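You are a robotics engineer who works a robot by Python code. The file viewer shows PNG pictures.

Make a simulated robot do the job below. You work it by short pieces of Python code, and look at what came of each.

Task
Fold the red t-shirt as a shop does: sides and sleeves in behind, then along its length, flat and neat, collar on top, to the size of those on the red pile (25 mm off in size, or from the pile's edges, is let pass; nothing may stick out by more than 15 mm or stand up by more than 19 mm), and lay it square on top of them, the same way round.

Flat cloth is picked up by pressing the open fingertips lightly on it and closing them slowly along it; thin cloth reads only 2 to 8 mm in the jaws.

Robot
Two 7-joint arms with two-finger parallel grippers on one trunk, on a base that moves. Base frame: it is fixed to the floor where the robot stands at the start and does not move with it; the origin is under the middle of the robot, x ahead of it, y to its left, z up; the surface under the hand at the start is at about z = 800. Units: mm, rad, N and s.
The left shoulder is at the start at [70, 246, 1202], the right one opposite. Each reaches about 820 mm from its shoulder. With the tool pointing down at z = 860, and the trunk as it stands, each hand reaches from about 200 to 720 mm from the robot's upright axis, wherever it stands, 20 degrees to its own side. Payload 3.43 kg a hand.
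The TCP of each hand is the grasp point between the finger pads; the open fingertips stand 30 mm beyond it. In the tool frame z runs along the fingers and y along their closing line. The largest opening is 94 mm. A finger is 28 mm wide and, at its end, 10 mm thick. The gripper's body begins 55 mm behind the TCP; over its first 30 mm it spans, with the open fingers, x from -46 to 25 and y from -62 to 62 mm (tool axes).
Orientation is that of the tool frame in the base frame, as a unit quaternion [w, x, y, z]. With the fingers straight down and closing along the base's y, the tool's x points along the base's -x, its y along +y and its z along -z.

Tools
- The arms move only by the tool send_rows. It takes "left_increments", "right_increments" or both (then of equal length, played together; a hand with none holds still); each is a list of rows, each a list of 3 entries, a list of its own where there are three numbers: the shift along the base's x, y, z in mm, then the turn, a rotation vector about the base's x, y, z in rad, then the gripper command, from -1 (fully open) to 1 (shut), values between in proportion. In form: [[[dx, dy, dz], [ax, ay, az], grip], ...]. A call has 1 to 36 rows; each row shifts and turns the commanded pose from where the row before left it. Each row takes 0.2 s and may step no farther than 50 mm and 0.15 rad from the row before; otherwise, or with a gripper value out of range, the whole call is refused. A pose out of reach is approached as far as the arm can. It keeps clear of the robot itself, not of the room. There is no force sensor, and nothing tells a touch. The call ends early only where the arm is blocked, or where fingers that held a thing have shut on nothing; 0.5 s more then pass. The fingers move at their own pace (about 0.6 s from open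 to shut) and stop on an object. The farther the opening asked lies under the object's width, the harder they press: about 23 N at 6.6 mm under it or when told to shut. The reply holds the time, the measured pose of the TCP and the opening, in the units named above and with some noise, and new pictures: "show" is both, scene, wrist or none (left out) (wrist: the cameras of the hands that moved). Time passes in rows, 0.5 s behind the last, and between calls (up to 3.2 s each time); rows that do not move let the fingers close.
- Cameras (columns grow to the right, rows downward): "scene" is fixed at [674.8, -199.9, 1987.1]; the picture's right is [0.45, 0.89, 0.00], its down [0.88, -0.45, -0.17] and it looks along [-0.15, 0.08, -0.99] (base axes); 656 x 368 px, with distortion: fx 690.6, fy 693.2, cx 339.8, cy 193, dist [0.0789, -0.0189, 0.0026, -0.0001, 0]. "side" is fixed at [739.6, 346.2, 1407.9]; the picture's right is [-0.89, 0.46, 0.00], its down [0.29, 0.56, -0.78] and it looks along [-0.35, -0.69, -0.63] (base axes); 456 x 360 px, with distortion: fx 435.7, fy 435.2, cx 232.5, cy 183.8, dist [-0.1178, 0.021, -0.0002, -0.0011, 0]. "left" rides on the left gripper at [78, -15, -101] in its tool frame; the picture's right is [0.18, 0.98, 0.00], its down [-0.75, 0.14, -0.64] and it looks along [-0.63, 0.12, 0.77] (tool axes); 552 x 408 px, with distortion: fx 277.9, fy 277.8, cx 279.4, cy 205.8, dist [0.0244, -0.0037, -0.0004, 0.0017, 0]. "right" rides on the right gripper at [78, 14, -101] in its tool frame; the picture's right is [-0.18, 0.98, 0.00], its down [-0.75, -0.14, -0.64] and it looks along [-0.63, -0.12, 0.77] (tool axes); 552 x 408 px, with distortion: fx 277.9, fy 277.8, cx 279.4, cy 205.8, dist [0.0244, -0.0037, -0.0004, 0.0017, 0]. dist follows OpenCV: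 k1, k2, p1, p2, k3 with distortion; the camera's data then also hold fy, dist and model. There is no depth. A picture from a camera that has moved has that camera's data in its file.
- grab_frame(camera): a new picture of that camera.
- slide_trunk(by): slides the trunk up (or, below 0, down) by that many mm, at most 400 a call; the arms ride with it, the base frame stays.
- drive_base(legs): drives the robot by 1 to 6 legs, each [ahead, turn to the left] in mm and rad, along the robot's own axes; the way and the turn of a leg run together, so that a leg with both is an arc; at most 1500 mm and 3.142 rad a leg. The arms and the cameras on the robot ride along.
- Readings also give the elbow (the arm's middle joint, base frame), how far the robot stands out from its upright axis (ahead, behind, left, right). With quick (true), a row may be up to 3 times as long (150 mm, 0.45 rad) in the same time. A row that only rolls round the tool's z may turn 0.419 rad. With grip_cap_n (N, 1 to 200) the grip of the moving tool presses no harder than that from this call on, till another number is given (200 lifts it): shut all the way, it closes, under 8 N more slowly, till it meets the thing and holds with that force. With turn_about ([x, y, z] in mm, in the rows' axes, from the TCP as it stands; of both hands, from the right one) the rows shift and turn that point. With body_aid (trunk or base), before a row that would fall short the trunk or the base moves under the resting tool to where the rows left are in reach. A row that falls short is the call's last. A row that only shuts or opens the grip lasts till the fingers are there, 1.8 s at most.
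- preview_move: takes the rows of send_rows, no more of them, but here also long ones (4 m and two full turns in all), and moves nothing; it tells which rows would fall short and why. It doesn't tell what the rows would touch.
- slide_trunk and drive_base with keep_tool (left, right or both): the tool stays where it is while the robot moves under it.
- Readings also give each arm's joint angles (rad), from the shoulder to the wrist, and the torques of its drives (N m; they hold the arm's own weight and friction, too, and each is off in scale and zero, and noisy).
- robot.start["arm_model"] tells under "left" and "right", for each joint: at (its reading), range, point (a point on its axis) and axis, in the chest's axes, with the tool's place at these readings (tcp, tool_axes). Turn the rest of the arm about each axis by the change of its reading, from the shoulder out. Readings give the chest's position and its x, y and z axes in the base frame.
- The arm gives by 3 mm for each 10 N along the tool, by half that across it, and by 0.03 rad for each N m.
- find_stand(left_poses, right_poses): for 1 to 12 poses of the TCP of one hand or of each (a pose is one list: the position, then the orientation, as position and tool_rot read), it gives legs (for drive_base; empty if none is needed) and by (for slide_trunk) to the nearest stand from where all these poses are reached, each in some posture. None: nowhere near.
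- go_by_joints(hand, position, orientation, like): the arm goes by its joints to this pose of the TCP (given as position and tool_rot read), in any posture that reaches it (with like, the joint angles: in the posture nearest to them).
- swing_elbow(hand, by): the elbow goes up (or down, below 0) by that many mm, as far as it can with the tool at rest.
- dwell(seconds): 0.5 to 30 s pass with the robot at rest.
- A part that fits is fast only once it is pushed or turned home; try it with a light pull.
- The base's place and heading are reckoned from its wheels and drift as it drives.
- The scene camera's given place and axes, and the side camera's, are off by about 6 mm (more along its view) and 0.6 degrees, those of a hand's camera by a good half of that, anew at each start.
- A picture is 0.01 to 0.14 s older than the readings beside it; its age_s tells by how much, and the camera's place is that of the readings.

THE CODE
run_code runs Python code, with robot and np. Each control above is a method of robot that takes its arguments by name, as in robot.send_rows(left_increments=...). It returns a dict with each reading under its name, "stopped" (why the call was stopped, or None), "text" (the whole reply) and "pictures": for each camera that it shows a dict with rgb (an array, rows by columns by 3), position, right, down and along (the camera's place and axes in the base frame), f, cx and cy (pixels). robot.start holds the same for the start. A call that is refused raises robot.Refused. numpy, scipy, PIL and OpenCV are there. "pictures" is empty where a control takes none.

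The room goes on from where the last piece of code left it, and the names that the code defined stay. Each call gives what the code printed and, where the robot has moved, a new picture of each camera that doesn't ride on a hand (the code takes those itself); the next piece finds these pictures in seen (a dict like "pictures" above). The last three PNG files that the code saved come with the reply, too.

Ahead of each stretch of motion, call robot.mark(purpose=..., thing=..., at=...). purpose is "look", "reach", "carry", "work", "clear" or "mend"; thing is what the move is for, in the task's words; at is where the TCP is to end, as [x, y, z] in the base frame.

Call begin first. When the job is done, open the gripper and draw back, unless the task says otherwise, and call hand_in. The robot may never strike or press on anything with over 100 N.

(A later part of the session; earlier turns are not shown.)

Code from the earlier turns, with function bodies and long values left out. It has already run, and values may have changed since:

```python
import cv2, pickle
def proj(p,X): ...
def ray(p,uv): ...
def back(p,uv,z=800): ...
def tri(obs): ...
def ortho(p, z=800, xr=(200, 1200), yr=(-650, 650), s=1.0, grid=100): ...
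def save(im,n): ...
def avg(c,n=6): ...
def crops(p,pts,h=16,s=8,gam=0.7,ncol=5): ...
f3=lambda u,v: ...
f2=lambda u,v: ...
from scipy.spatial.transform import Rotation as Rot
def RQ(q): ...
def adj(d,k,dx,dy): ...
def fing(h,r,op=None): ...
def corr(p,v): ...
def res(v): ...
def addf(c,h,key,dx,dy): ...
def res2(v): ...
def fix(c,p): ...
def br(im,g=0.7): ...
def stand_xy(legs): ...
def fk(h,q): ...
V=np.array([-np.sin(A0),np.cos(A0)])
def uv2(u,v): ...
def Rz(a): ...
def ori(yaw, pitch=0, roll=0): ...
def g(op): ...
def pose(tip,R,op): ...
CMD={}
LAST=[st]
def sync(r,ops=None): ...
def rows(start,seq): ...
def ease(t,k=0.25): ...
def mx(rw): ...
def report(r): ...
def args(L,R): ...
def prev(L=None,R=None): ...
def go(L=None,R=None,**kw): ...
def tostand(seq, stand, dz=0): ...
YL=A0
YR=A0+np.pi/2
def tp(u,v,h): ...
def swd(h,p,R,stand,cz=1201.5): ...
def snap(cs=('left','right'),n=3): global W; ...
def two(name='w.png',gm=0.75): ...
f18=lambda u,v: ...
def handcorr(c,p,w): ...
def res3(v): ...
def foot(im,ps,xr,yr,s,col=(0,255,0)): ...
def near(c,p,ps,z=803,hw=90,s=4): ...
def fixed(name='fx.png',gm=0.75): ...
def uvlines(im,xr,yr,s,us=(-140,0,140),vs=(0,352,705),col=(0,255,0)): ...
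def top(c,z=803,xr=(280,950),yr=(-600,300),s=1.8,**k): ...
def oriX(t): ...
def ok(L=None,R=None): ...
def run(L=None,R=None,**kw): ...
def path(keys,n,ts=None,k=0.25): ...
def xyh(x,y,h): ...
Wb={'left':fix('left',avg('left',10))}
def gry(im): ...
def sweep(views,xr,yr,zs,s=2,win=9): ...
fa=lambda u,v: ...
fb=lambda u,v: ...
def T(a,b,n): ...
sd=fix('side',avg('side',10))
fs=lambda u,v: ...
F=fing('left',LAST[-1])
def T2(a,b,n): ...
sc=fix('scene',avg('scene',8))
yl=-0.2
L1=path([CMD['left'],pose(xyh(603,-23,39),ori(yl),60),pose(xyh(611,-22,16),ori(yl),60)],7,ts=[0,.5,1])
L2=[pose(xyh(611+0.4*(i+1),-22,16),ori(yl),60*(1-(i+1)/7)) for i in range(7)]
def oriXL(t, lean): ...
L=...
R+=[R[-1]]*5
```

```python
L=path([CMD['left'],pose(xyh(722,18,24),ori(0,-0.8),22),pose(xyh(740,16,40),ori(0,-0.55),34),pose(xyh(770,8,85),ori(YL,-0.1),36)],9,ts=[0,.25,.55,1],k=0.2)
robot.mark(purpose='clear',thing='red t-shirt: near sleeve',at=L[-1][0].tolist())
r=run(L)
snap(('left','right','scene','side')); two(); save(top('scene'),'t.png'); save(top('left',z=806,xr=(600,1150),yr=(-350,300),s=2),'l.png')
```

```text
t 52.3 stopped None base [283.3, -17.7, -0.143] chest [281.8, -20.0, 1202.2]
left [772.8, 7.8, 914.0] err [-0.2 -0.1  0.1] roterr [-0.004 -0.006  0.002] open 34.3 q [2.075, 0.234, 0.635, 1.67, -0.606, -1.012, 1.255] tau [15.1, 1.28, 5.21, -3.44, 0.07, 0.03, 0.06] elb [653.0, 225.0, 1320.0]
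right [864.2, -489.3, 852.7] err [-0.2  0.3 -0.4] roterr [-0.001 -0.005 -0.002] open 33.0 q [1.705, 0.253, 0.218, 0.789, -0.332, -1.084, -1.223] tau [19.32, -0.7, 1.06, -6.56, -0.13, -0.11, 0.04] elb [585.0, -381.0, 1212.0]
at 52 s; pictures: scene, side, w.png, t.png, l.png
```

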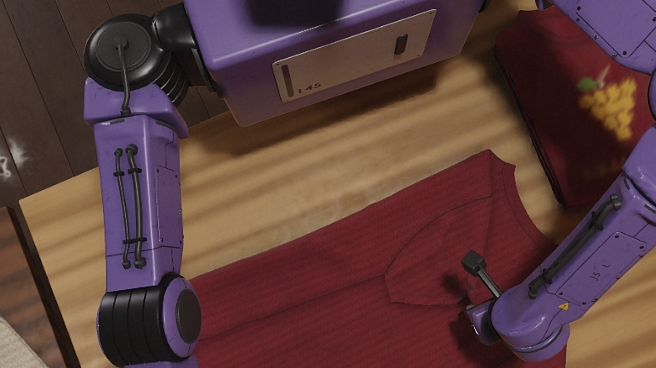

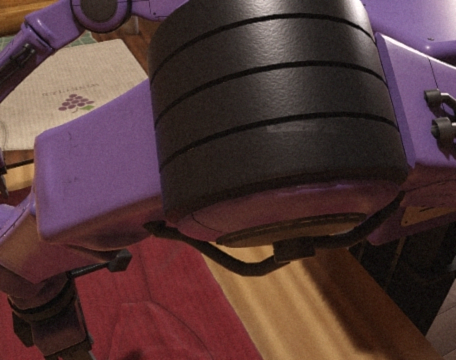

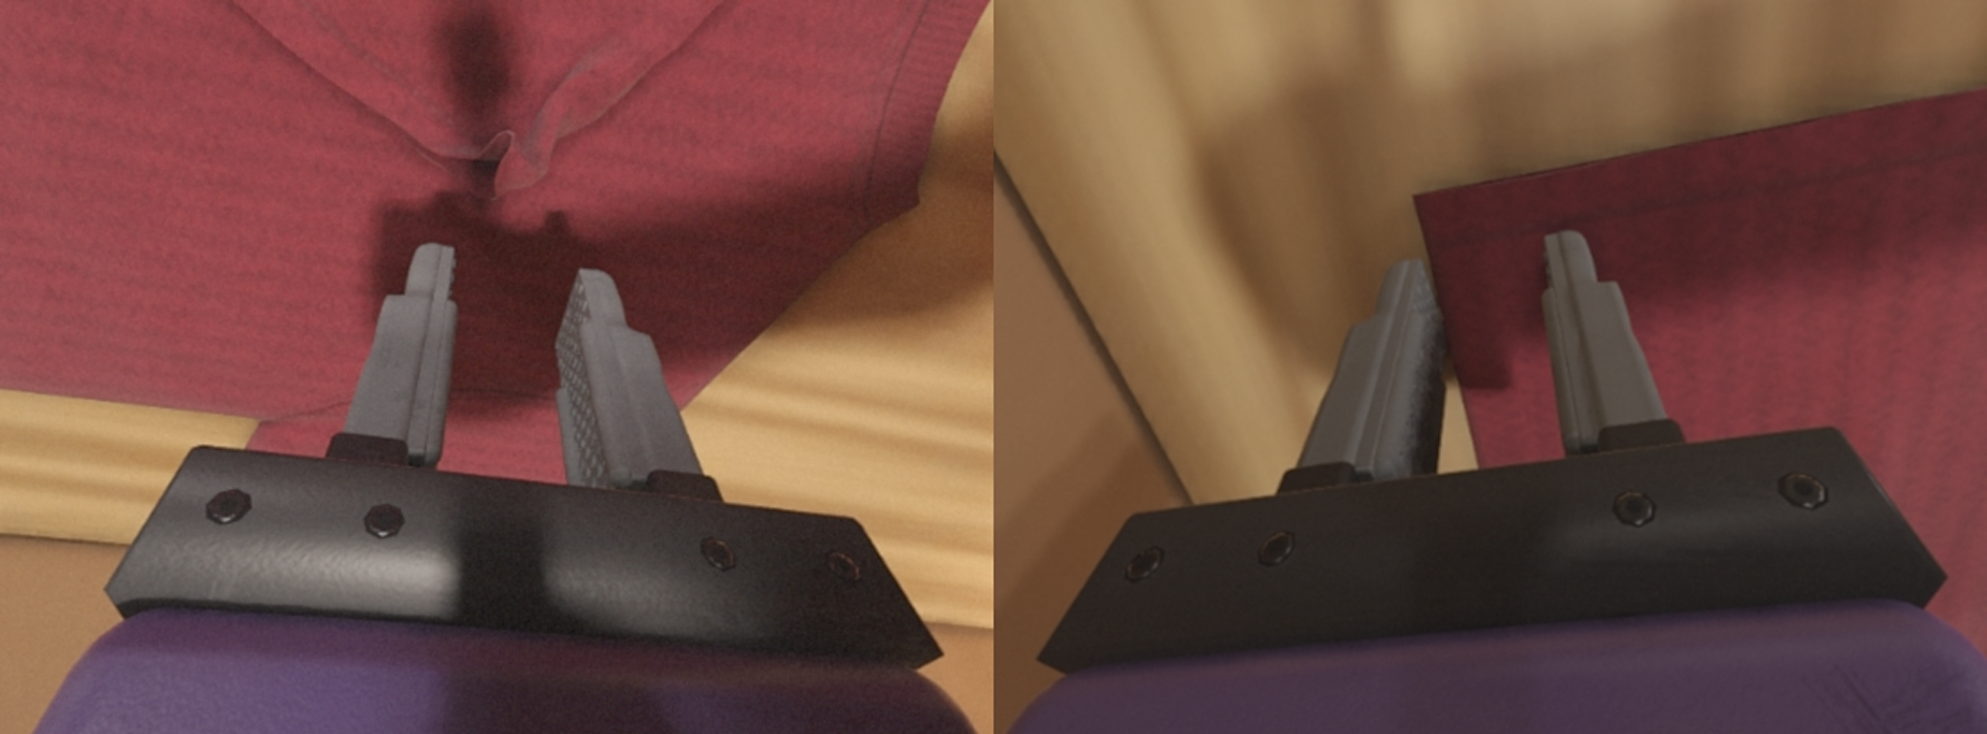

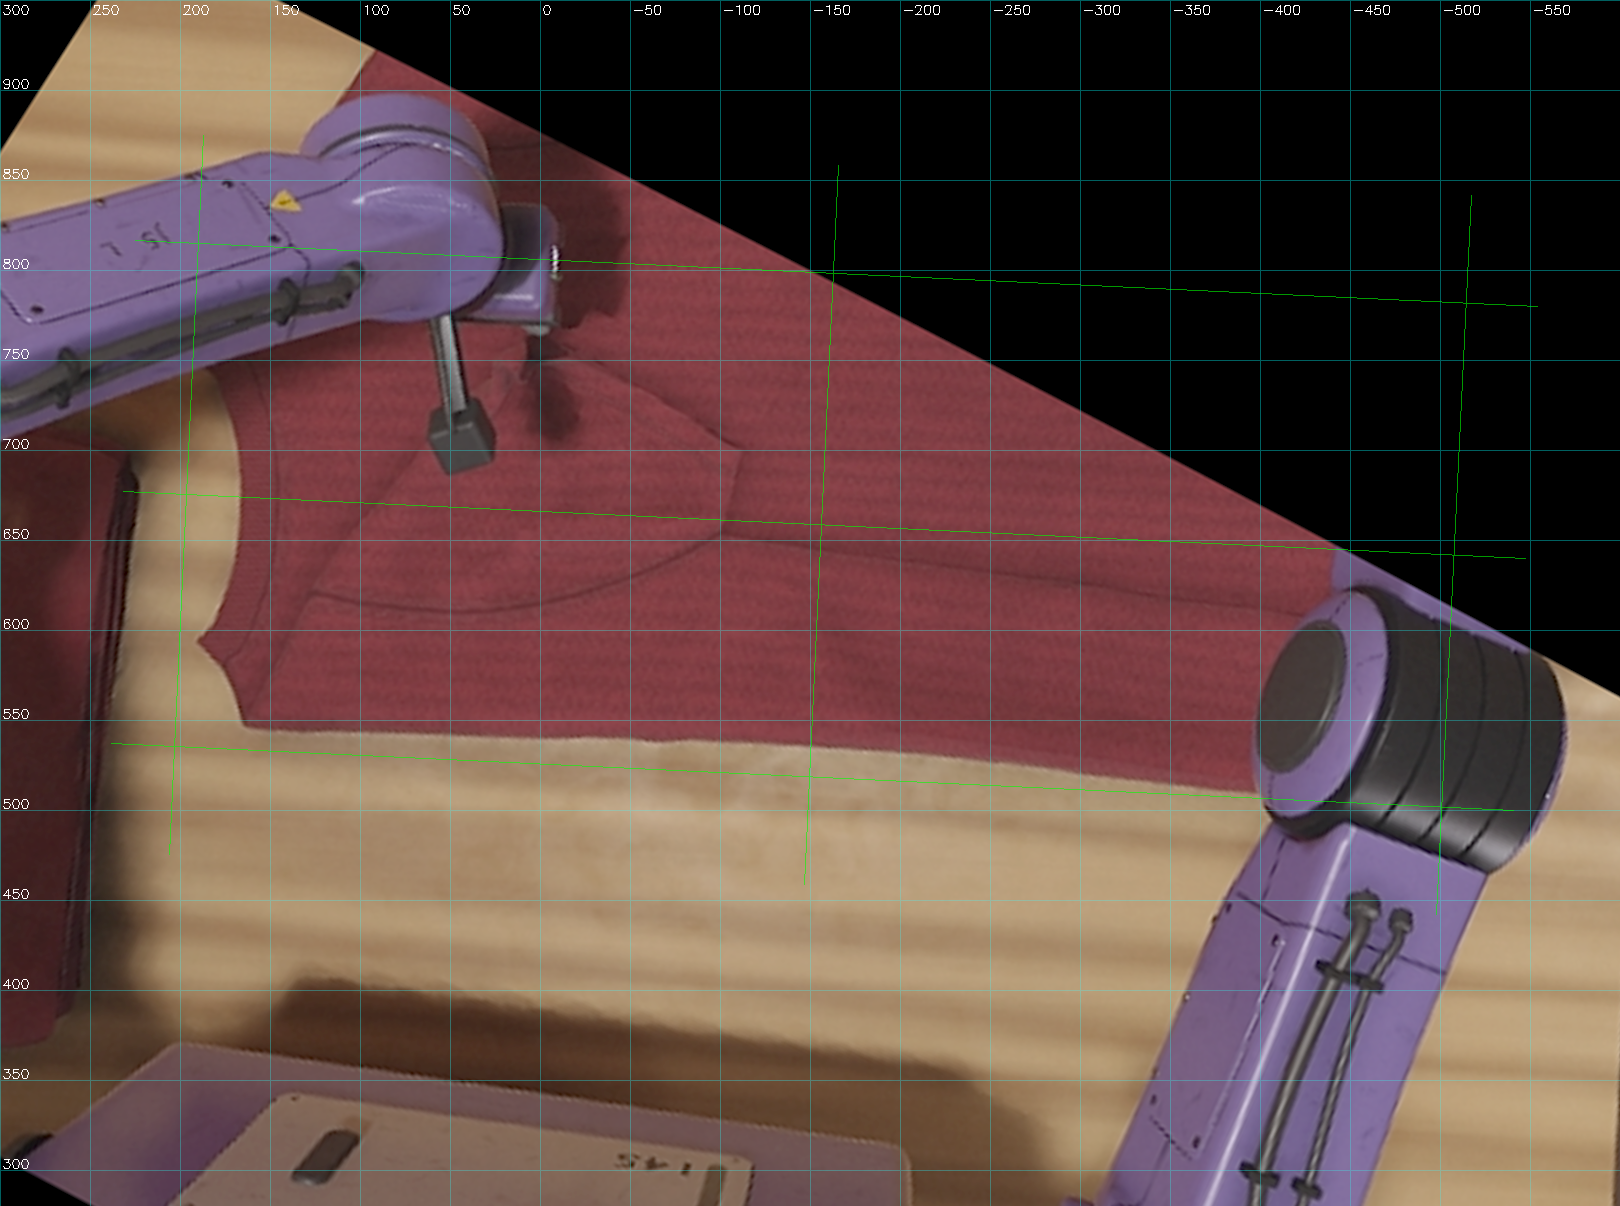

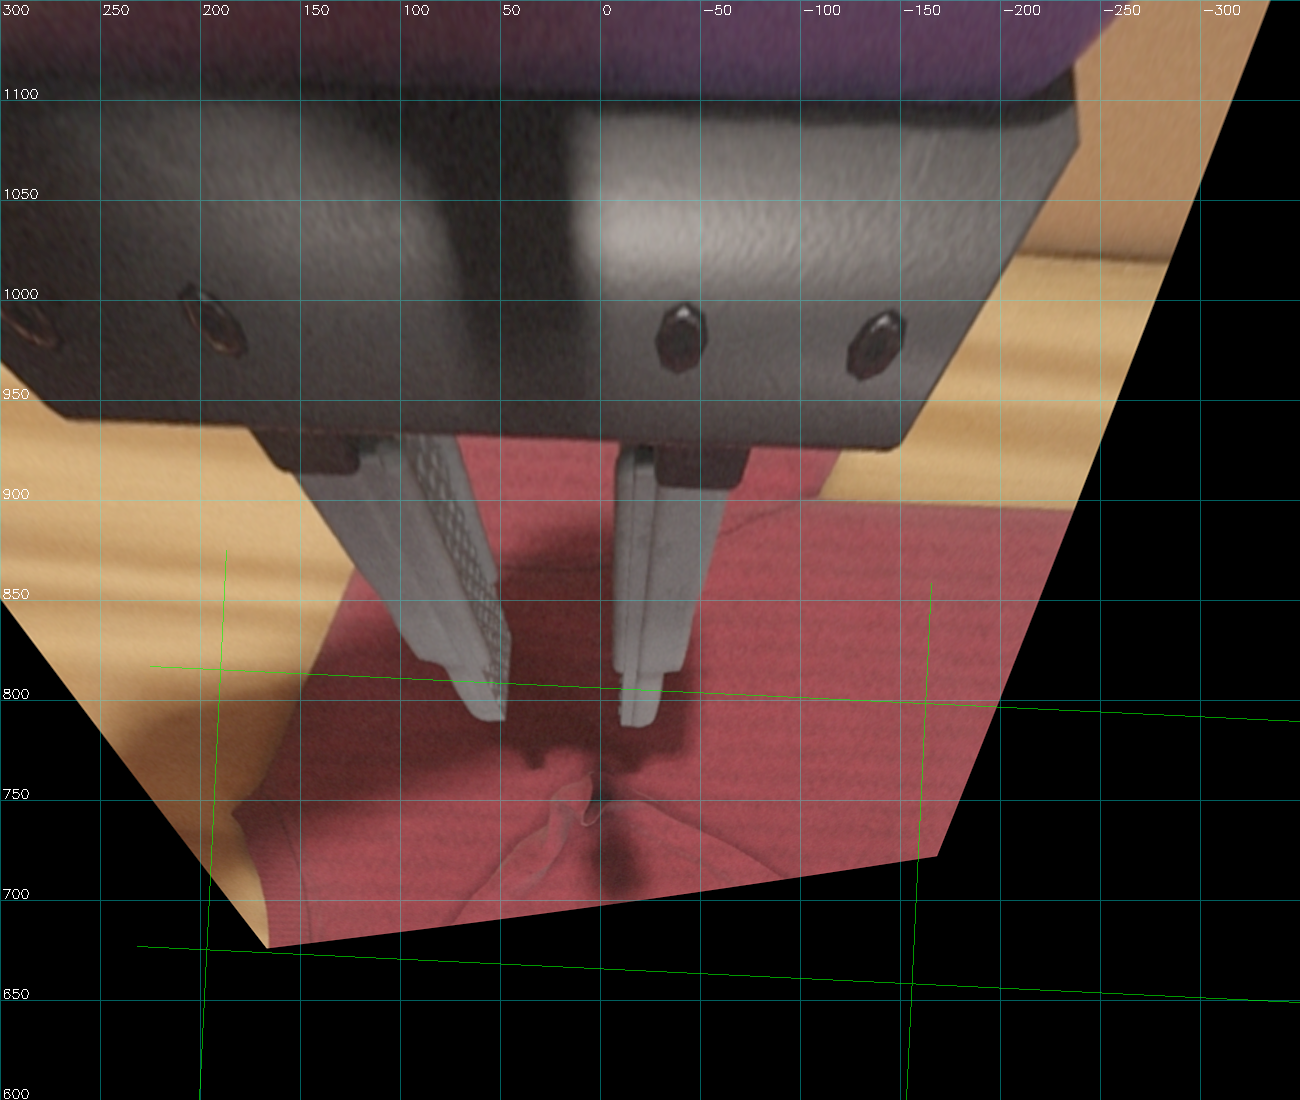

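```python
L=path([CMD['left'],pose(xyh(880,2,95),ori(YL,0.2),36),pose(xyh(975,0,52),ori(YL,0.45),38)],9,ts=[0,.5,1])
robot.mark(purpose='reach',thing='red t-shirt: far sleeve tip',at=L[-1][0].tolist())
r=run(L)
snap(('left','right','scene','side')); two(); save(top('left',z=803,xr=(880,1100),yr=(-160,160),s=4),'l.png')
save(near('right',W['right'],pose(xyh(864,-497,3),oriXL(0,0.25),33)),'n.png')
```

```text
t 54.7 stopped None base [283.2, -17.7, -0.143] chest [281.6, -20.2, 1202.3]
left [962.0, -0.1, 877.7] err [ 0.  -0.7 -0.3] roterr [ 0.001 -0.    -0.002] open 37.3 q [1.847, 0.021, 0.463, 1.148, -1.021, -0.627, 1.265] tau [17.15, 2.18, 3.01, -5.62, -0.23, 0.15, 0.0] elb [669.0, 164.0, 1256.0]
right [864.0, -489.6, 852.8] err [-0.4 -0.  -0.3] roterr [-0.001 -0.005 -0.002] open 33.0 q [1.705, 0.253, 0.218, 0.789, -0.332, -1.082, -1.223] tau [18.87, -0.44, 1.28, -6.89, -0.07, -0.12, 0.01] elb [585.0, -381.0, 1212.0]
at 55 s; pictures: scene, side, w.png, l.png, n.png
```

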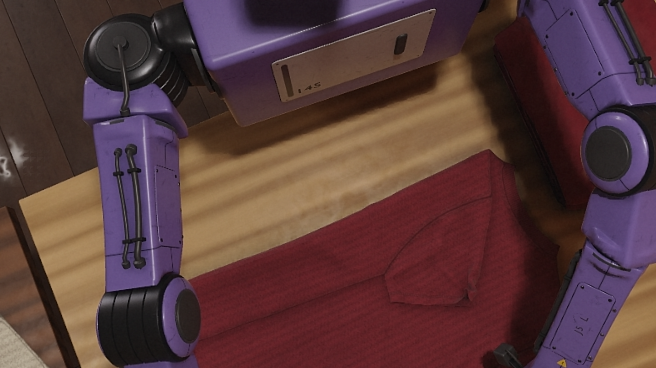

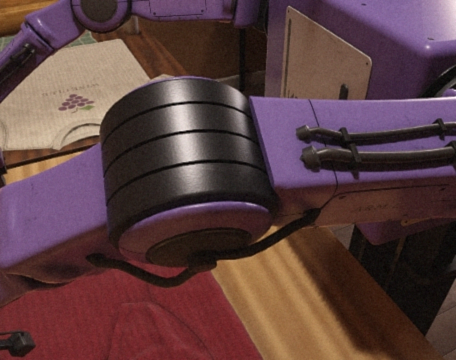

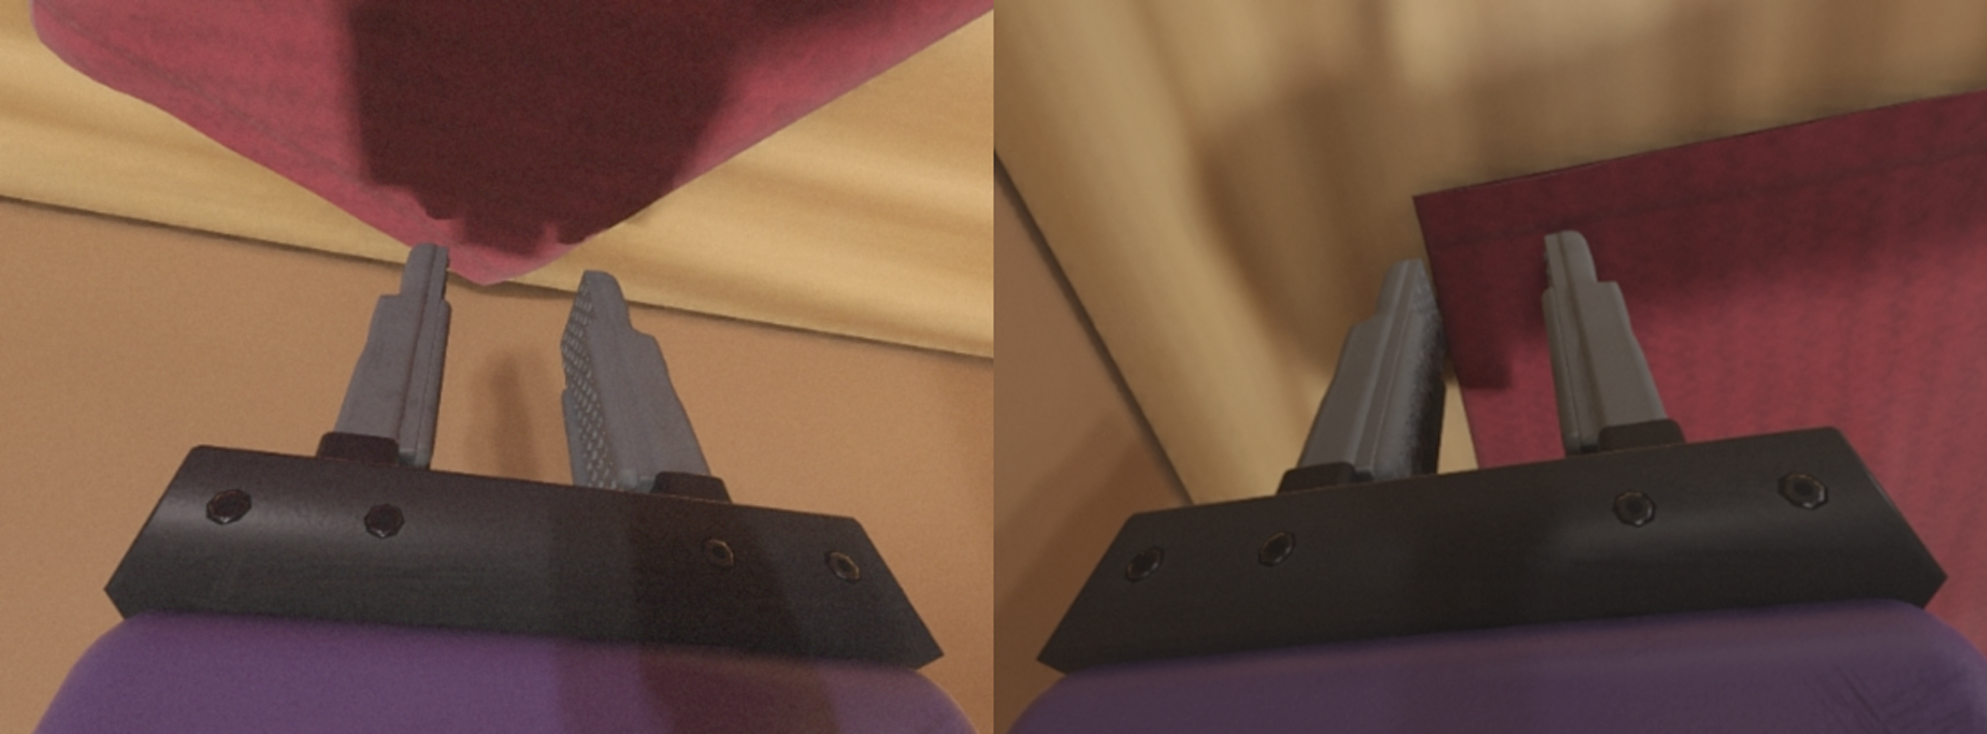

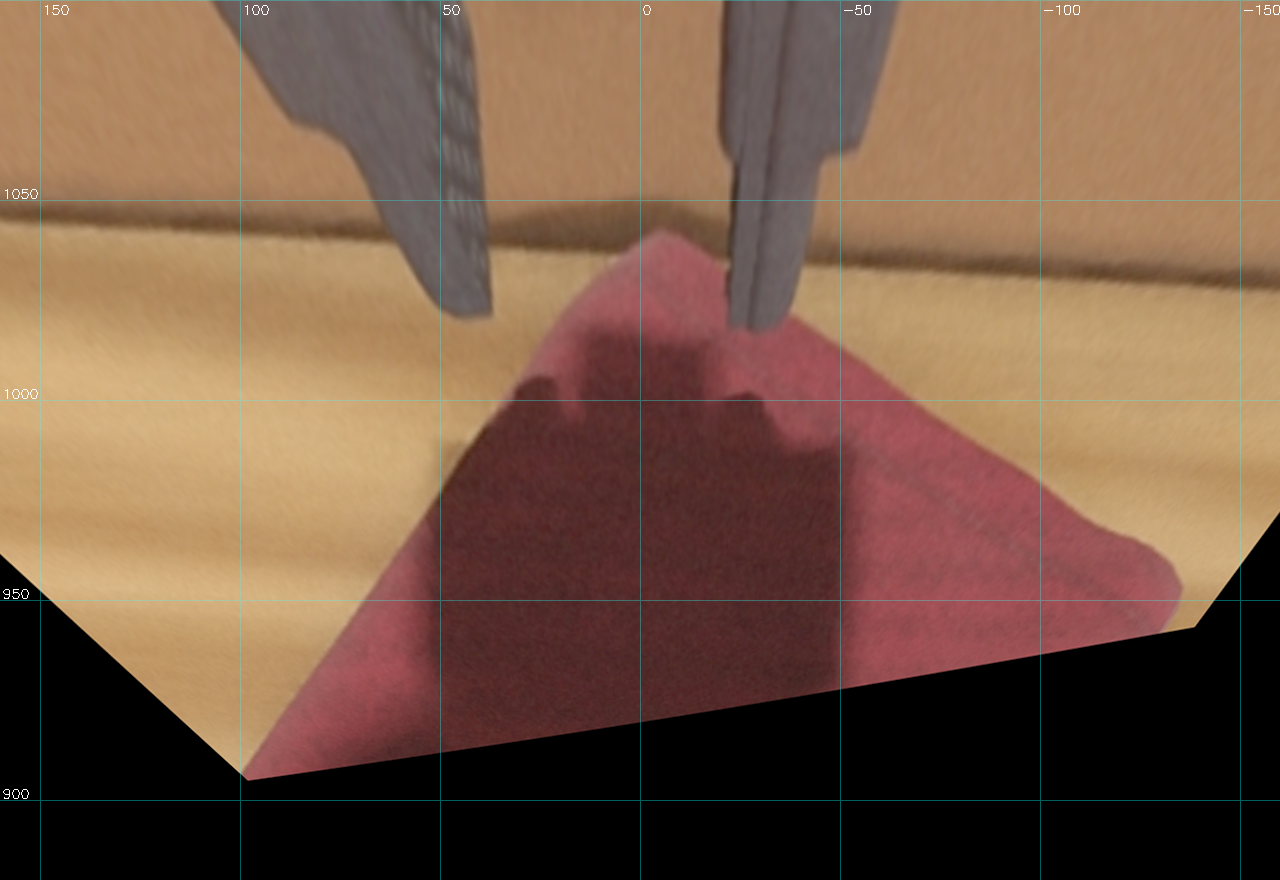

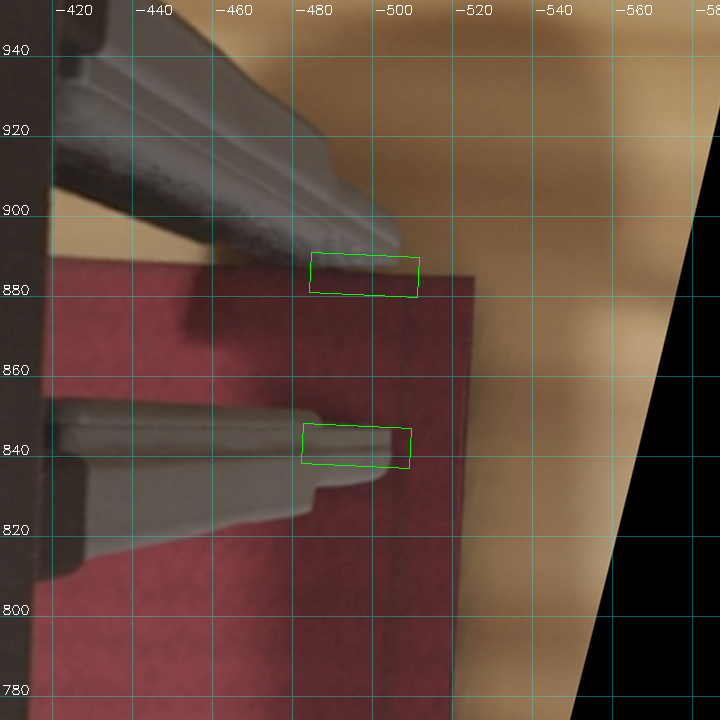

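```python
pl=0.42; hl=14*np.sin(pl)+1.0
L1=path([CMD['left'],pose(xyh(1012,-7,26),ori(YL,pl),38),pose(xyh(1021,-8,hl),ori(YL,pl),38)],7,ts=[0,.62,1])
L2=[pose(xyh(1021-7*(i+1)/7,-8,hl),ori(YL,pl),38*(1-(i+1)/7)) for i in range(7)]; L2.append(L2[-1])
R=path([CMD['right'],pose(xyh(760,-330,60),oriXL(0,0.1),22),pose(xyh(600,-122,42),oriXL(0,0),12),pose(xyh(592,-112,24),oriXL(0,0),12)],15,ts=[0,.38,.9,1])
robot.mark(purpose='reach',thing='red t-shirt: far sleeve tip',at=L2[-1][0].tolist())
r=run(L1+L2,R)
snap(('left','right','scene','side')); two(); save(top('right',z=810,xr=(450,750),yr=(-220,120),s=3),'r.png')
```

```text
{'left_increments': (np.float64(14.4), np.float64(0.011)), 'right_increments': (np.float64(53.4), np.float64(0.035))} every row is in reach
Traceback (most recent call last):
  File "code34", line 7, in <module>
    r=run(L1+L2,R)
  File "code22", line 8, in run
    assert ok(L,R),'not sent'
           ~~^^^^^
AssertionError: not sent
at 55 s; pictures: scene, side
```

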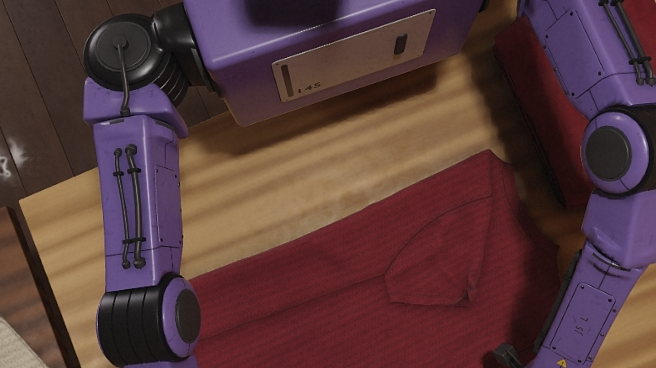

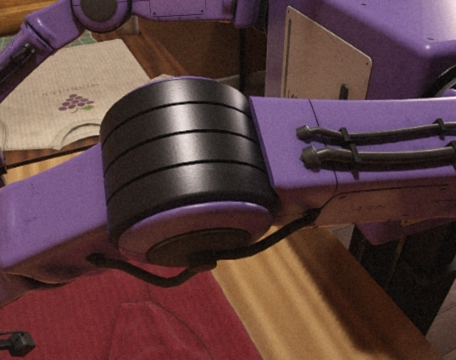

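```python
R=path([CMD['right'],pose(xyh(760,-340,60),oriXL(0,0.1),22),pose(xyh(605,-128,42),oriXL(0,0),12),pose(xyh(592,-112,24),oriXL(0,0),12)],15,ts=[0,.38,.91,1],k=0.18)
robot.mark(purpose='reach',thing='red t-shirt: far sleeve tip',at=L2[-1][0].tolist())
r=run(L1+L2,R)
snap(('left','right','scene','side')); two(); save(top('right',z=810,xr=(450,750),yr=(-220,120),s=3),'r.png')
```

```text
t 59.0 stopped None base [283.3, -17.7, -0.143] chest [281.1, -19.9, 1201.9]
left [1002.0, -7.1, 834.5] err [0.2 0.3 1.4] roterr [-0.002 -0.011 -0.002] open 3.3 q [1.534, -0.033, 0.592, 0.653, -0.874, -0.771, 0.986] tau [16.4, 0.83, 2.5, -4.4, 0.03, -0.05, 0.03] elb [668.0, 146.0, 1167.0]
right [591.4, -112.1, 853.0] err [-0.6 -0.1  0. ] roterr [-0.002 -0.004 -0.001] open 11.2 q [2.26, -0.251, 0.548, 2.126, -1.031, -0.353, 0.058] tau [10.43, 3.56, 1.56, -2.01, 0.05, 0.04, 0.05] elb [554.0, -221.0, 1358.0]
at 59 s; pictures: scene, side, w.png, r.png
```

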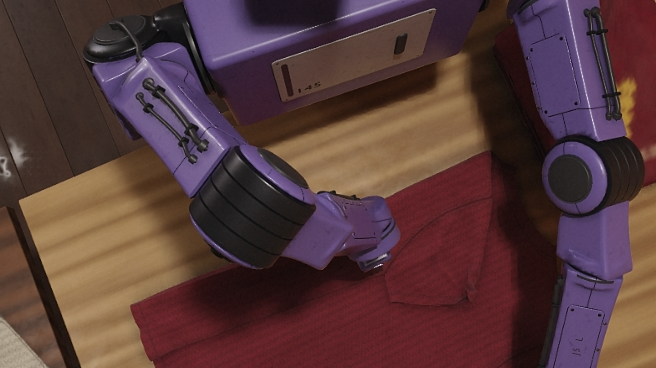

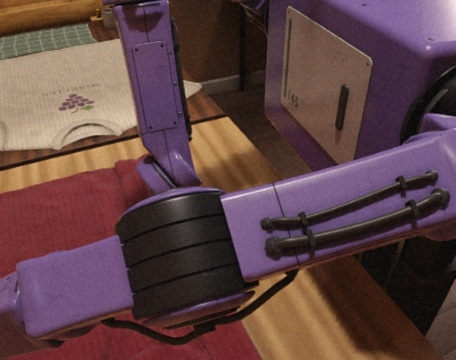

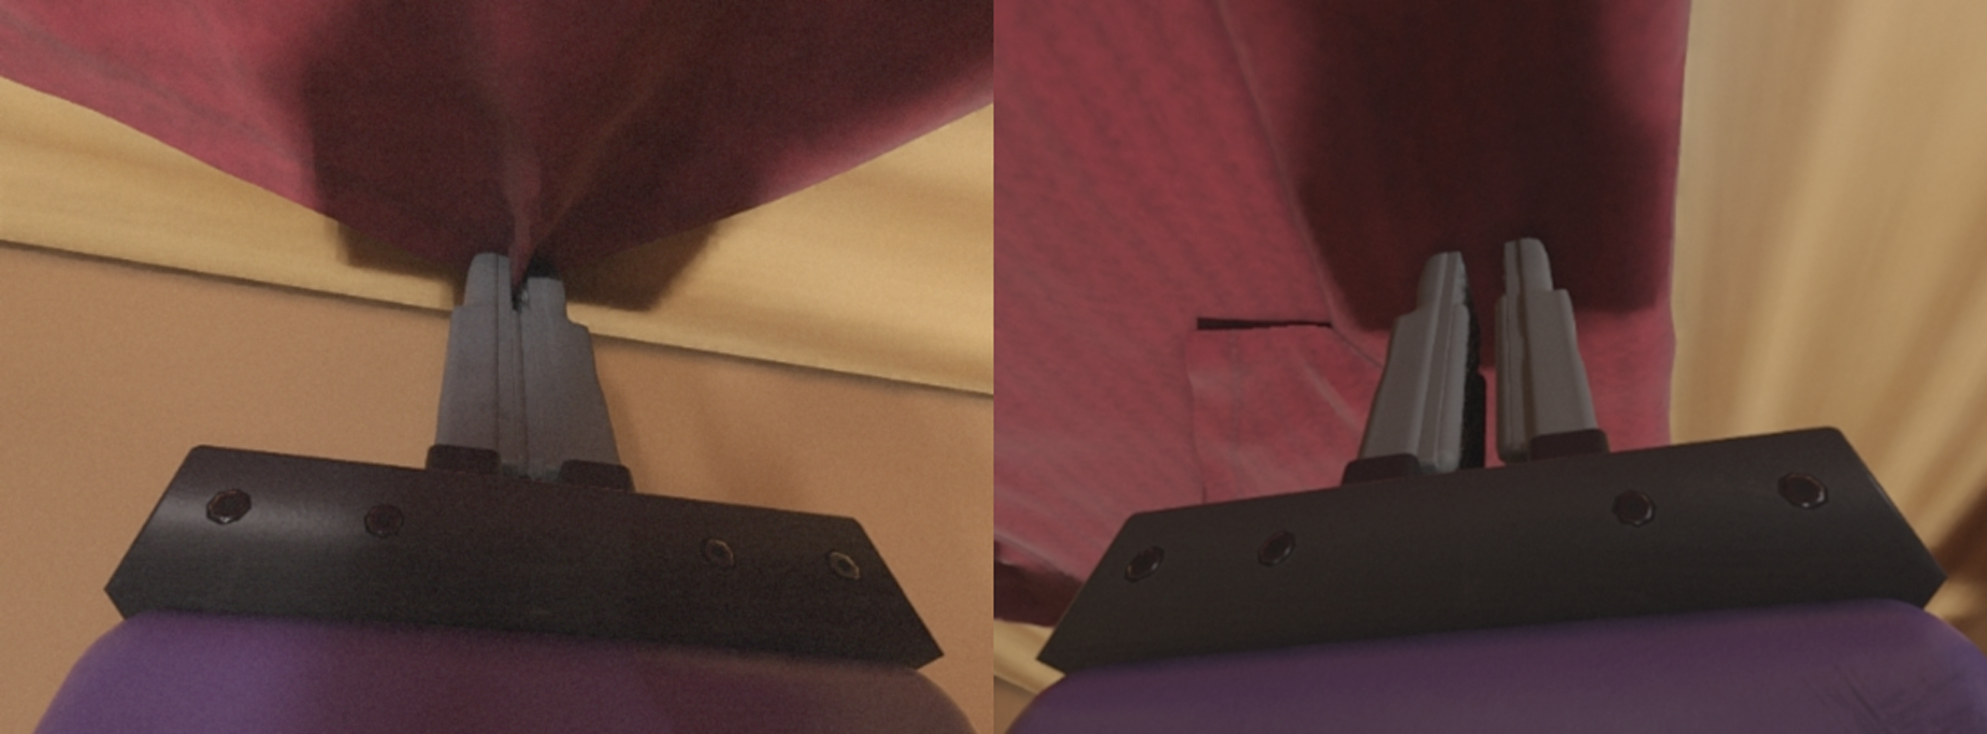

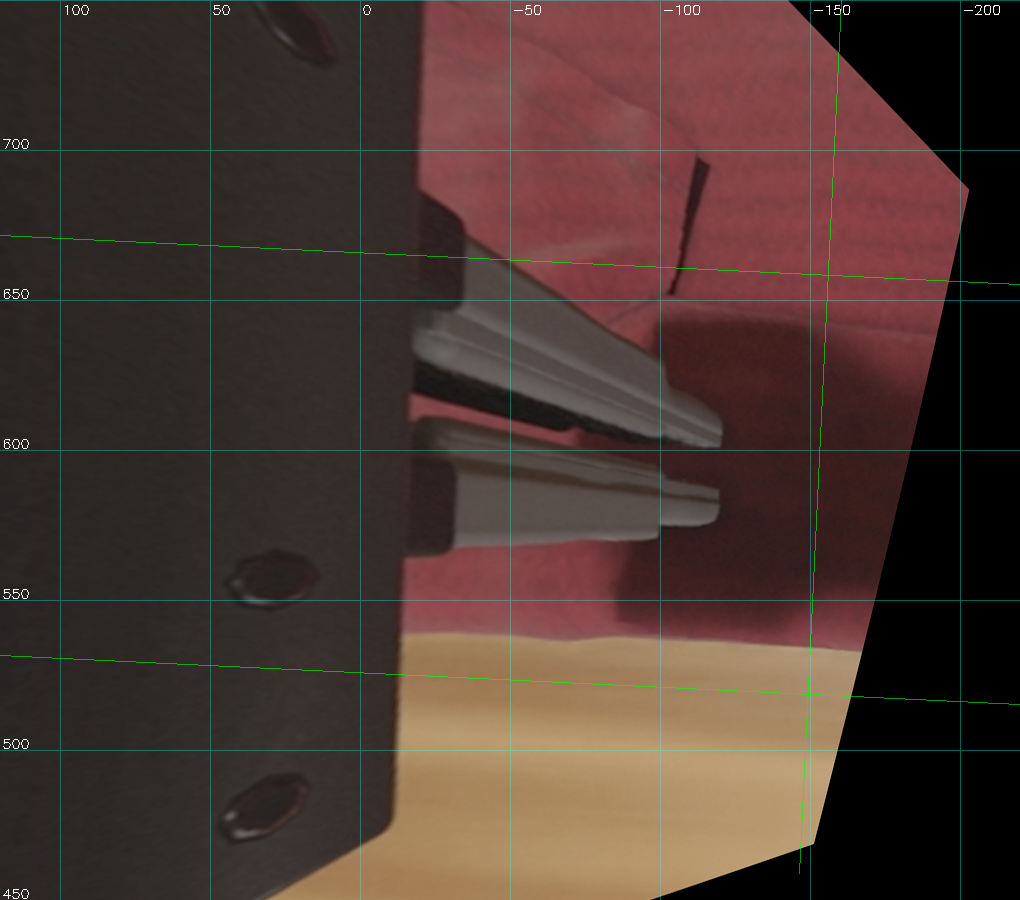

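```python
R1=path([CMD['right'],pose(xyh(592,-108,7.3),oriXL(0,0),12)],3)
R2=path([R1[-1],pose(xyh(560,-107,7.3),oriXL(0,0),12)],5)
robot.mark(purpose='mend',thing='red t-shirt: near fold lies too far in',at=R2[-1][0].tolist())
r=run(None,R1+R2)
snap(('left','right','scene','side')); two(); save(top('scene'),'t.png'); save(top('right',z=810,xr=(450,750),yr=(-220,120),s=3),'r.png')
```

```text
t 61.4 stopped None base [283.3, -17.7, -0.143] chest [280.9, -20.0, 1202.1]
left [1002.3, -7.2, 834.5] err [0.5 0.2 1.4] roterr [ 0.    -0.003 -0.002] open 3.3 q [1.524, -0.037, 0.599, 0.632, -0.864, -0.787, 0.974] tau [15.59, 0.39, 2.47, -4.78, 0.05, -0.14, 0.0] elb [667.0, 144.0, 1164.0]
right [559.6, -107.2, 837.0] err [-0.4 -0.2  0.7] roterr [-0.003 -0.006 -0.001] open 10.9 q [2.192, -0.255, 0.579, 2.178, -1.396, -0.386, 0.457] tau [9.63, 4.28, 2.57, -0.49, 0.17, 0.0, 0.01] elb [564.0, -221.0, 1343.0]
at 61 s; pictures: scene, side, w.png, t.png, r.png
```

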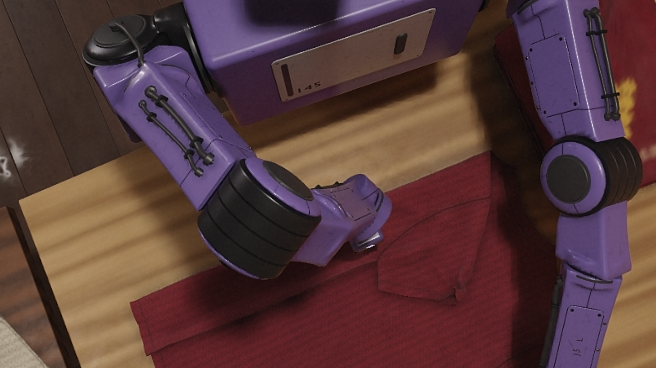

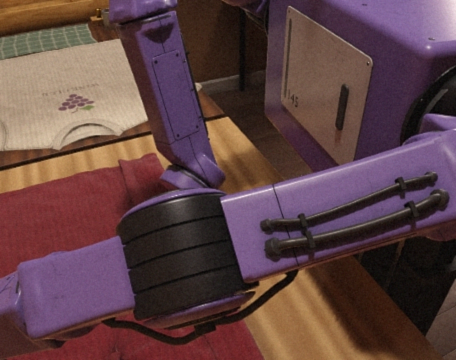

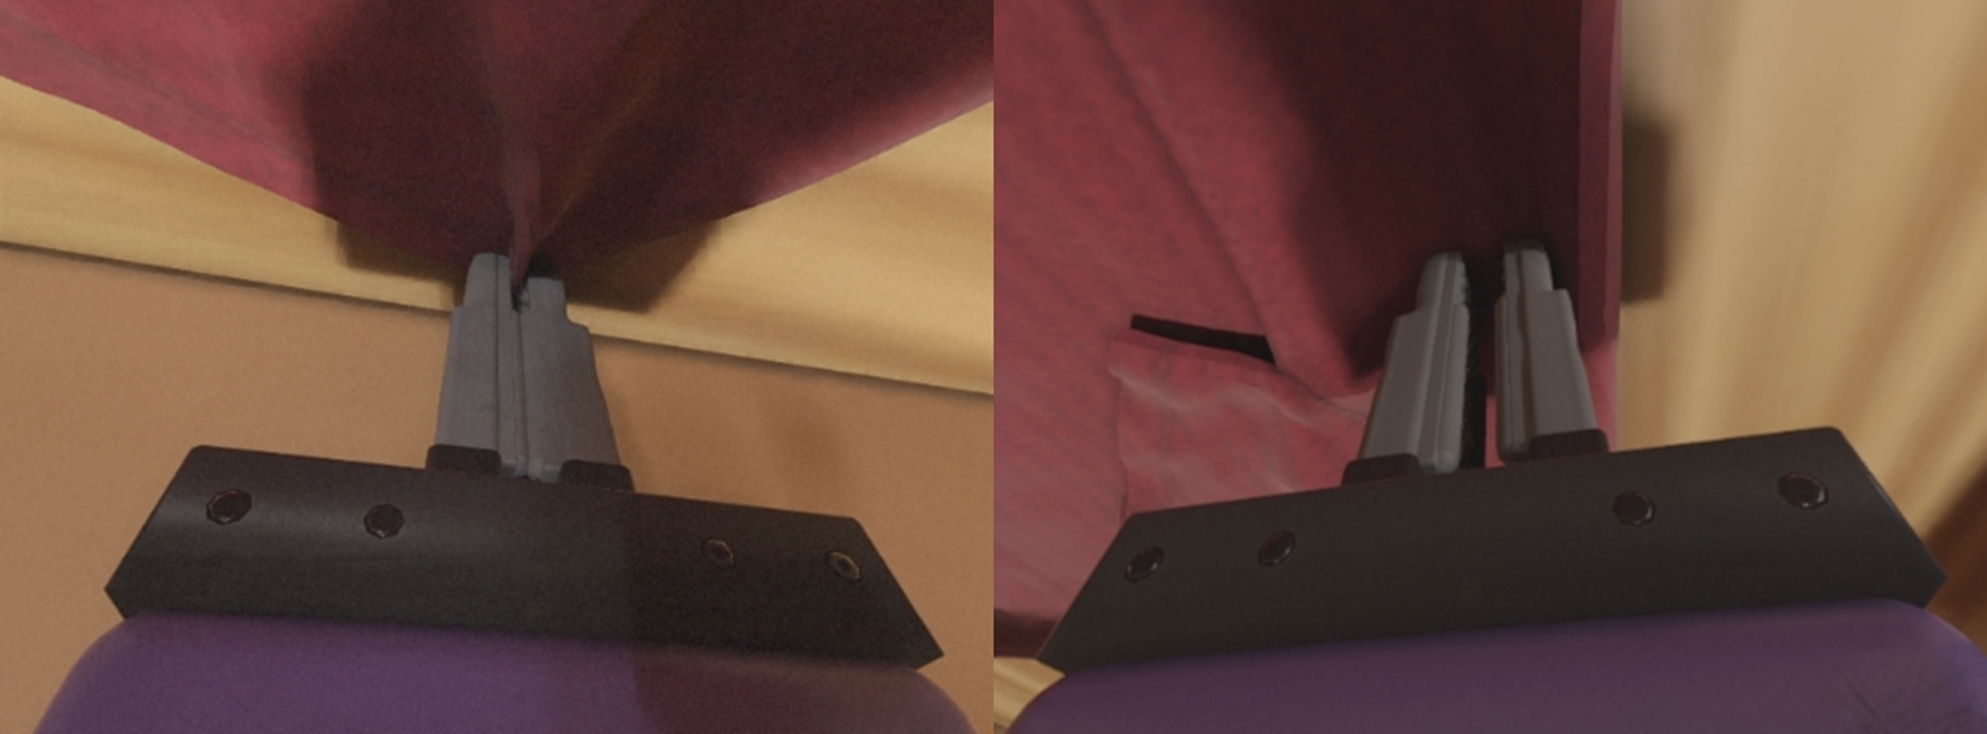

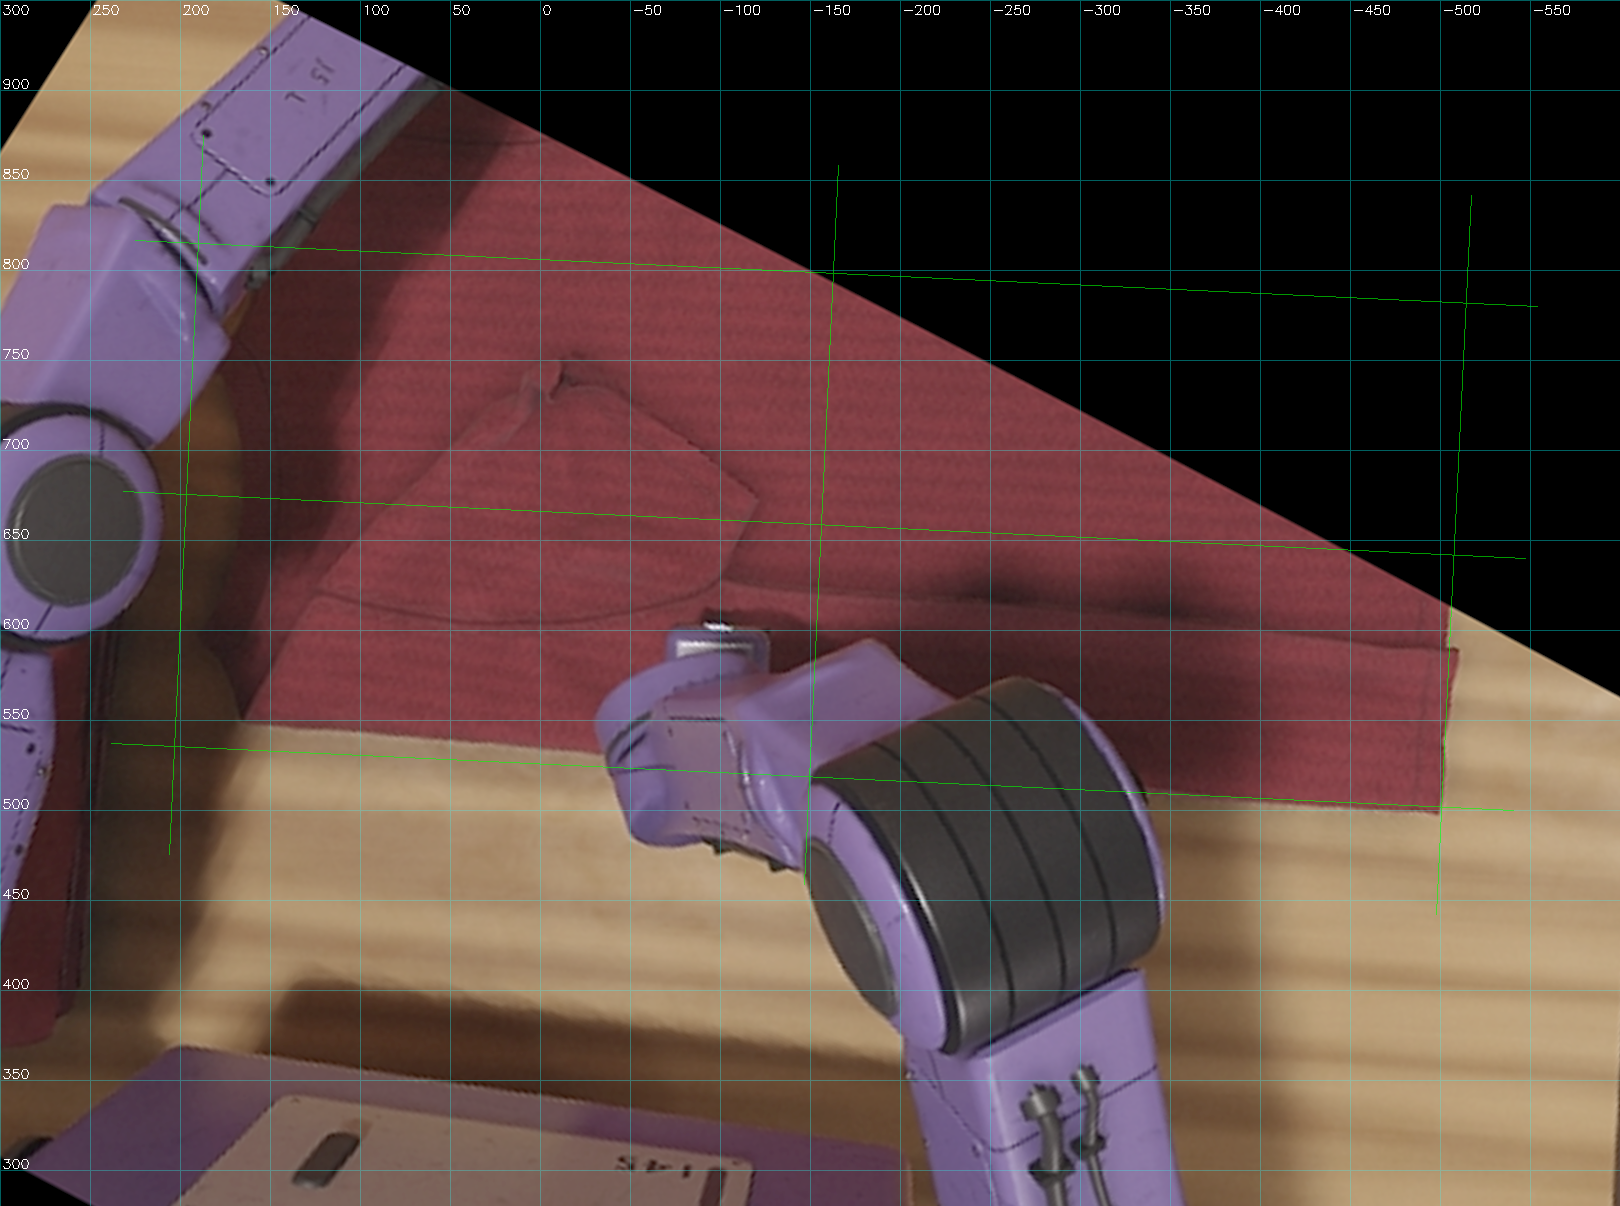

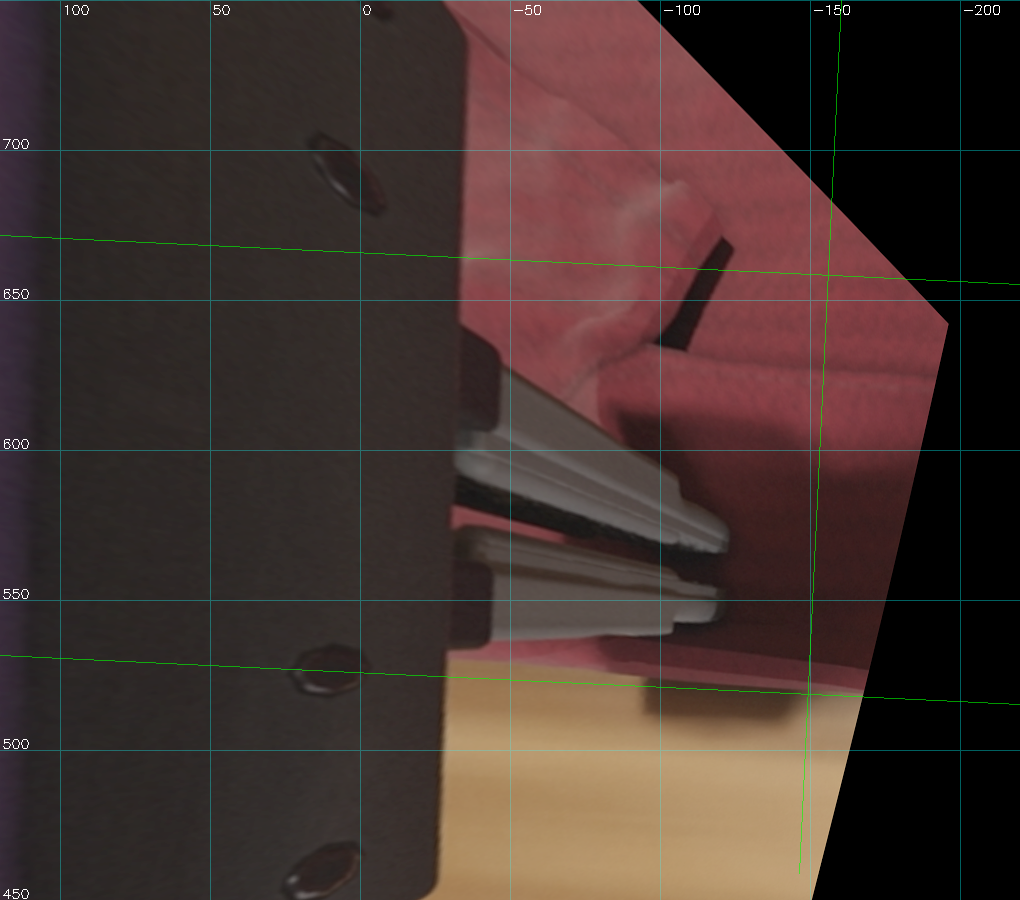

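```python
ln=-0.4; hh=7.3+14*np.sin(abs(ln))-0.6
R0=path([CMD['right'],pose(xyh(561,-100,24),oriXL(0,-0.05),12),pose(xyh(580,10,40),oriXL(0,-0.3),12),pose(xyh(588,100,28),oriXL(0,ln),12),pose(xyh(588,106,hh),oriXL(0,ln),12)],11,ts=[0,.15,.5,.82,1],k=0.2)
R2=path([R0[-1],pose(xyh(563,107,hh),oriXL(0,ln),12)],4)
robot.mark(purpose='mend',thing='red t-shirt: near fold lies too far in at the shoulder',at=R2[-1][0].tolist())
r=run(None,R0+R2)
snap(('left','right','scene','side')); two(); save(top('scene'),'t.png'); save(top('right',z=808,xr=(450,800),yr=(-50,300),s=3),'r.png')
```

```text
t 64.8 stopped None base [283.3, -17.7, -0.143] chest [280.9, -19.9, 1202.8]
left [1002.3, -7.2, 834.5] err [0.5 0.2 1.4] roterr [ 0.    -0.003 -0.002] open 3.3 q [1.52, -0.037, 0.6, 0.628, -0.862, -0.789, 0.972] tau [16.03, 0.38, 2.36, -4.32, 0.03, -0.03, 0.04] elb [667.0, 144.0, 1164.0]
right [562.1, 95.1, 839.4] err [-0.3 -0.2  0.6] roterr [-0.007 -0.005  0.   ] open 10.9 q [1.751, -0.225, 0.913, 1.838, -1.693, -0.574, 0.691] tau [11.15, 0.86, 6.53, -0.01, -0.05, 0.2, 0.05] elb [600.0, -228.0, 1235.0]
at 65 s; pictures: scene, side, w.png, t.png, r.png
```

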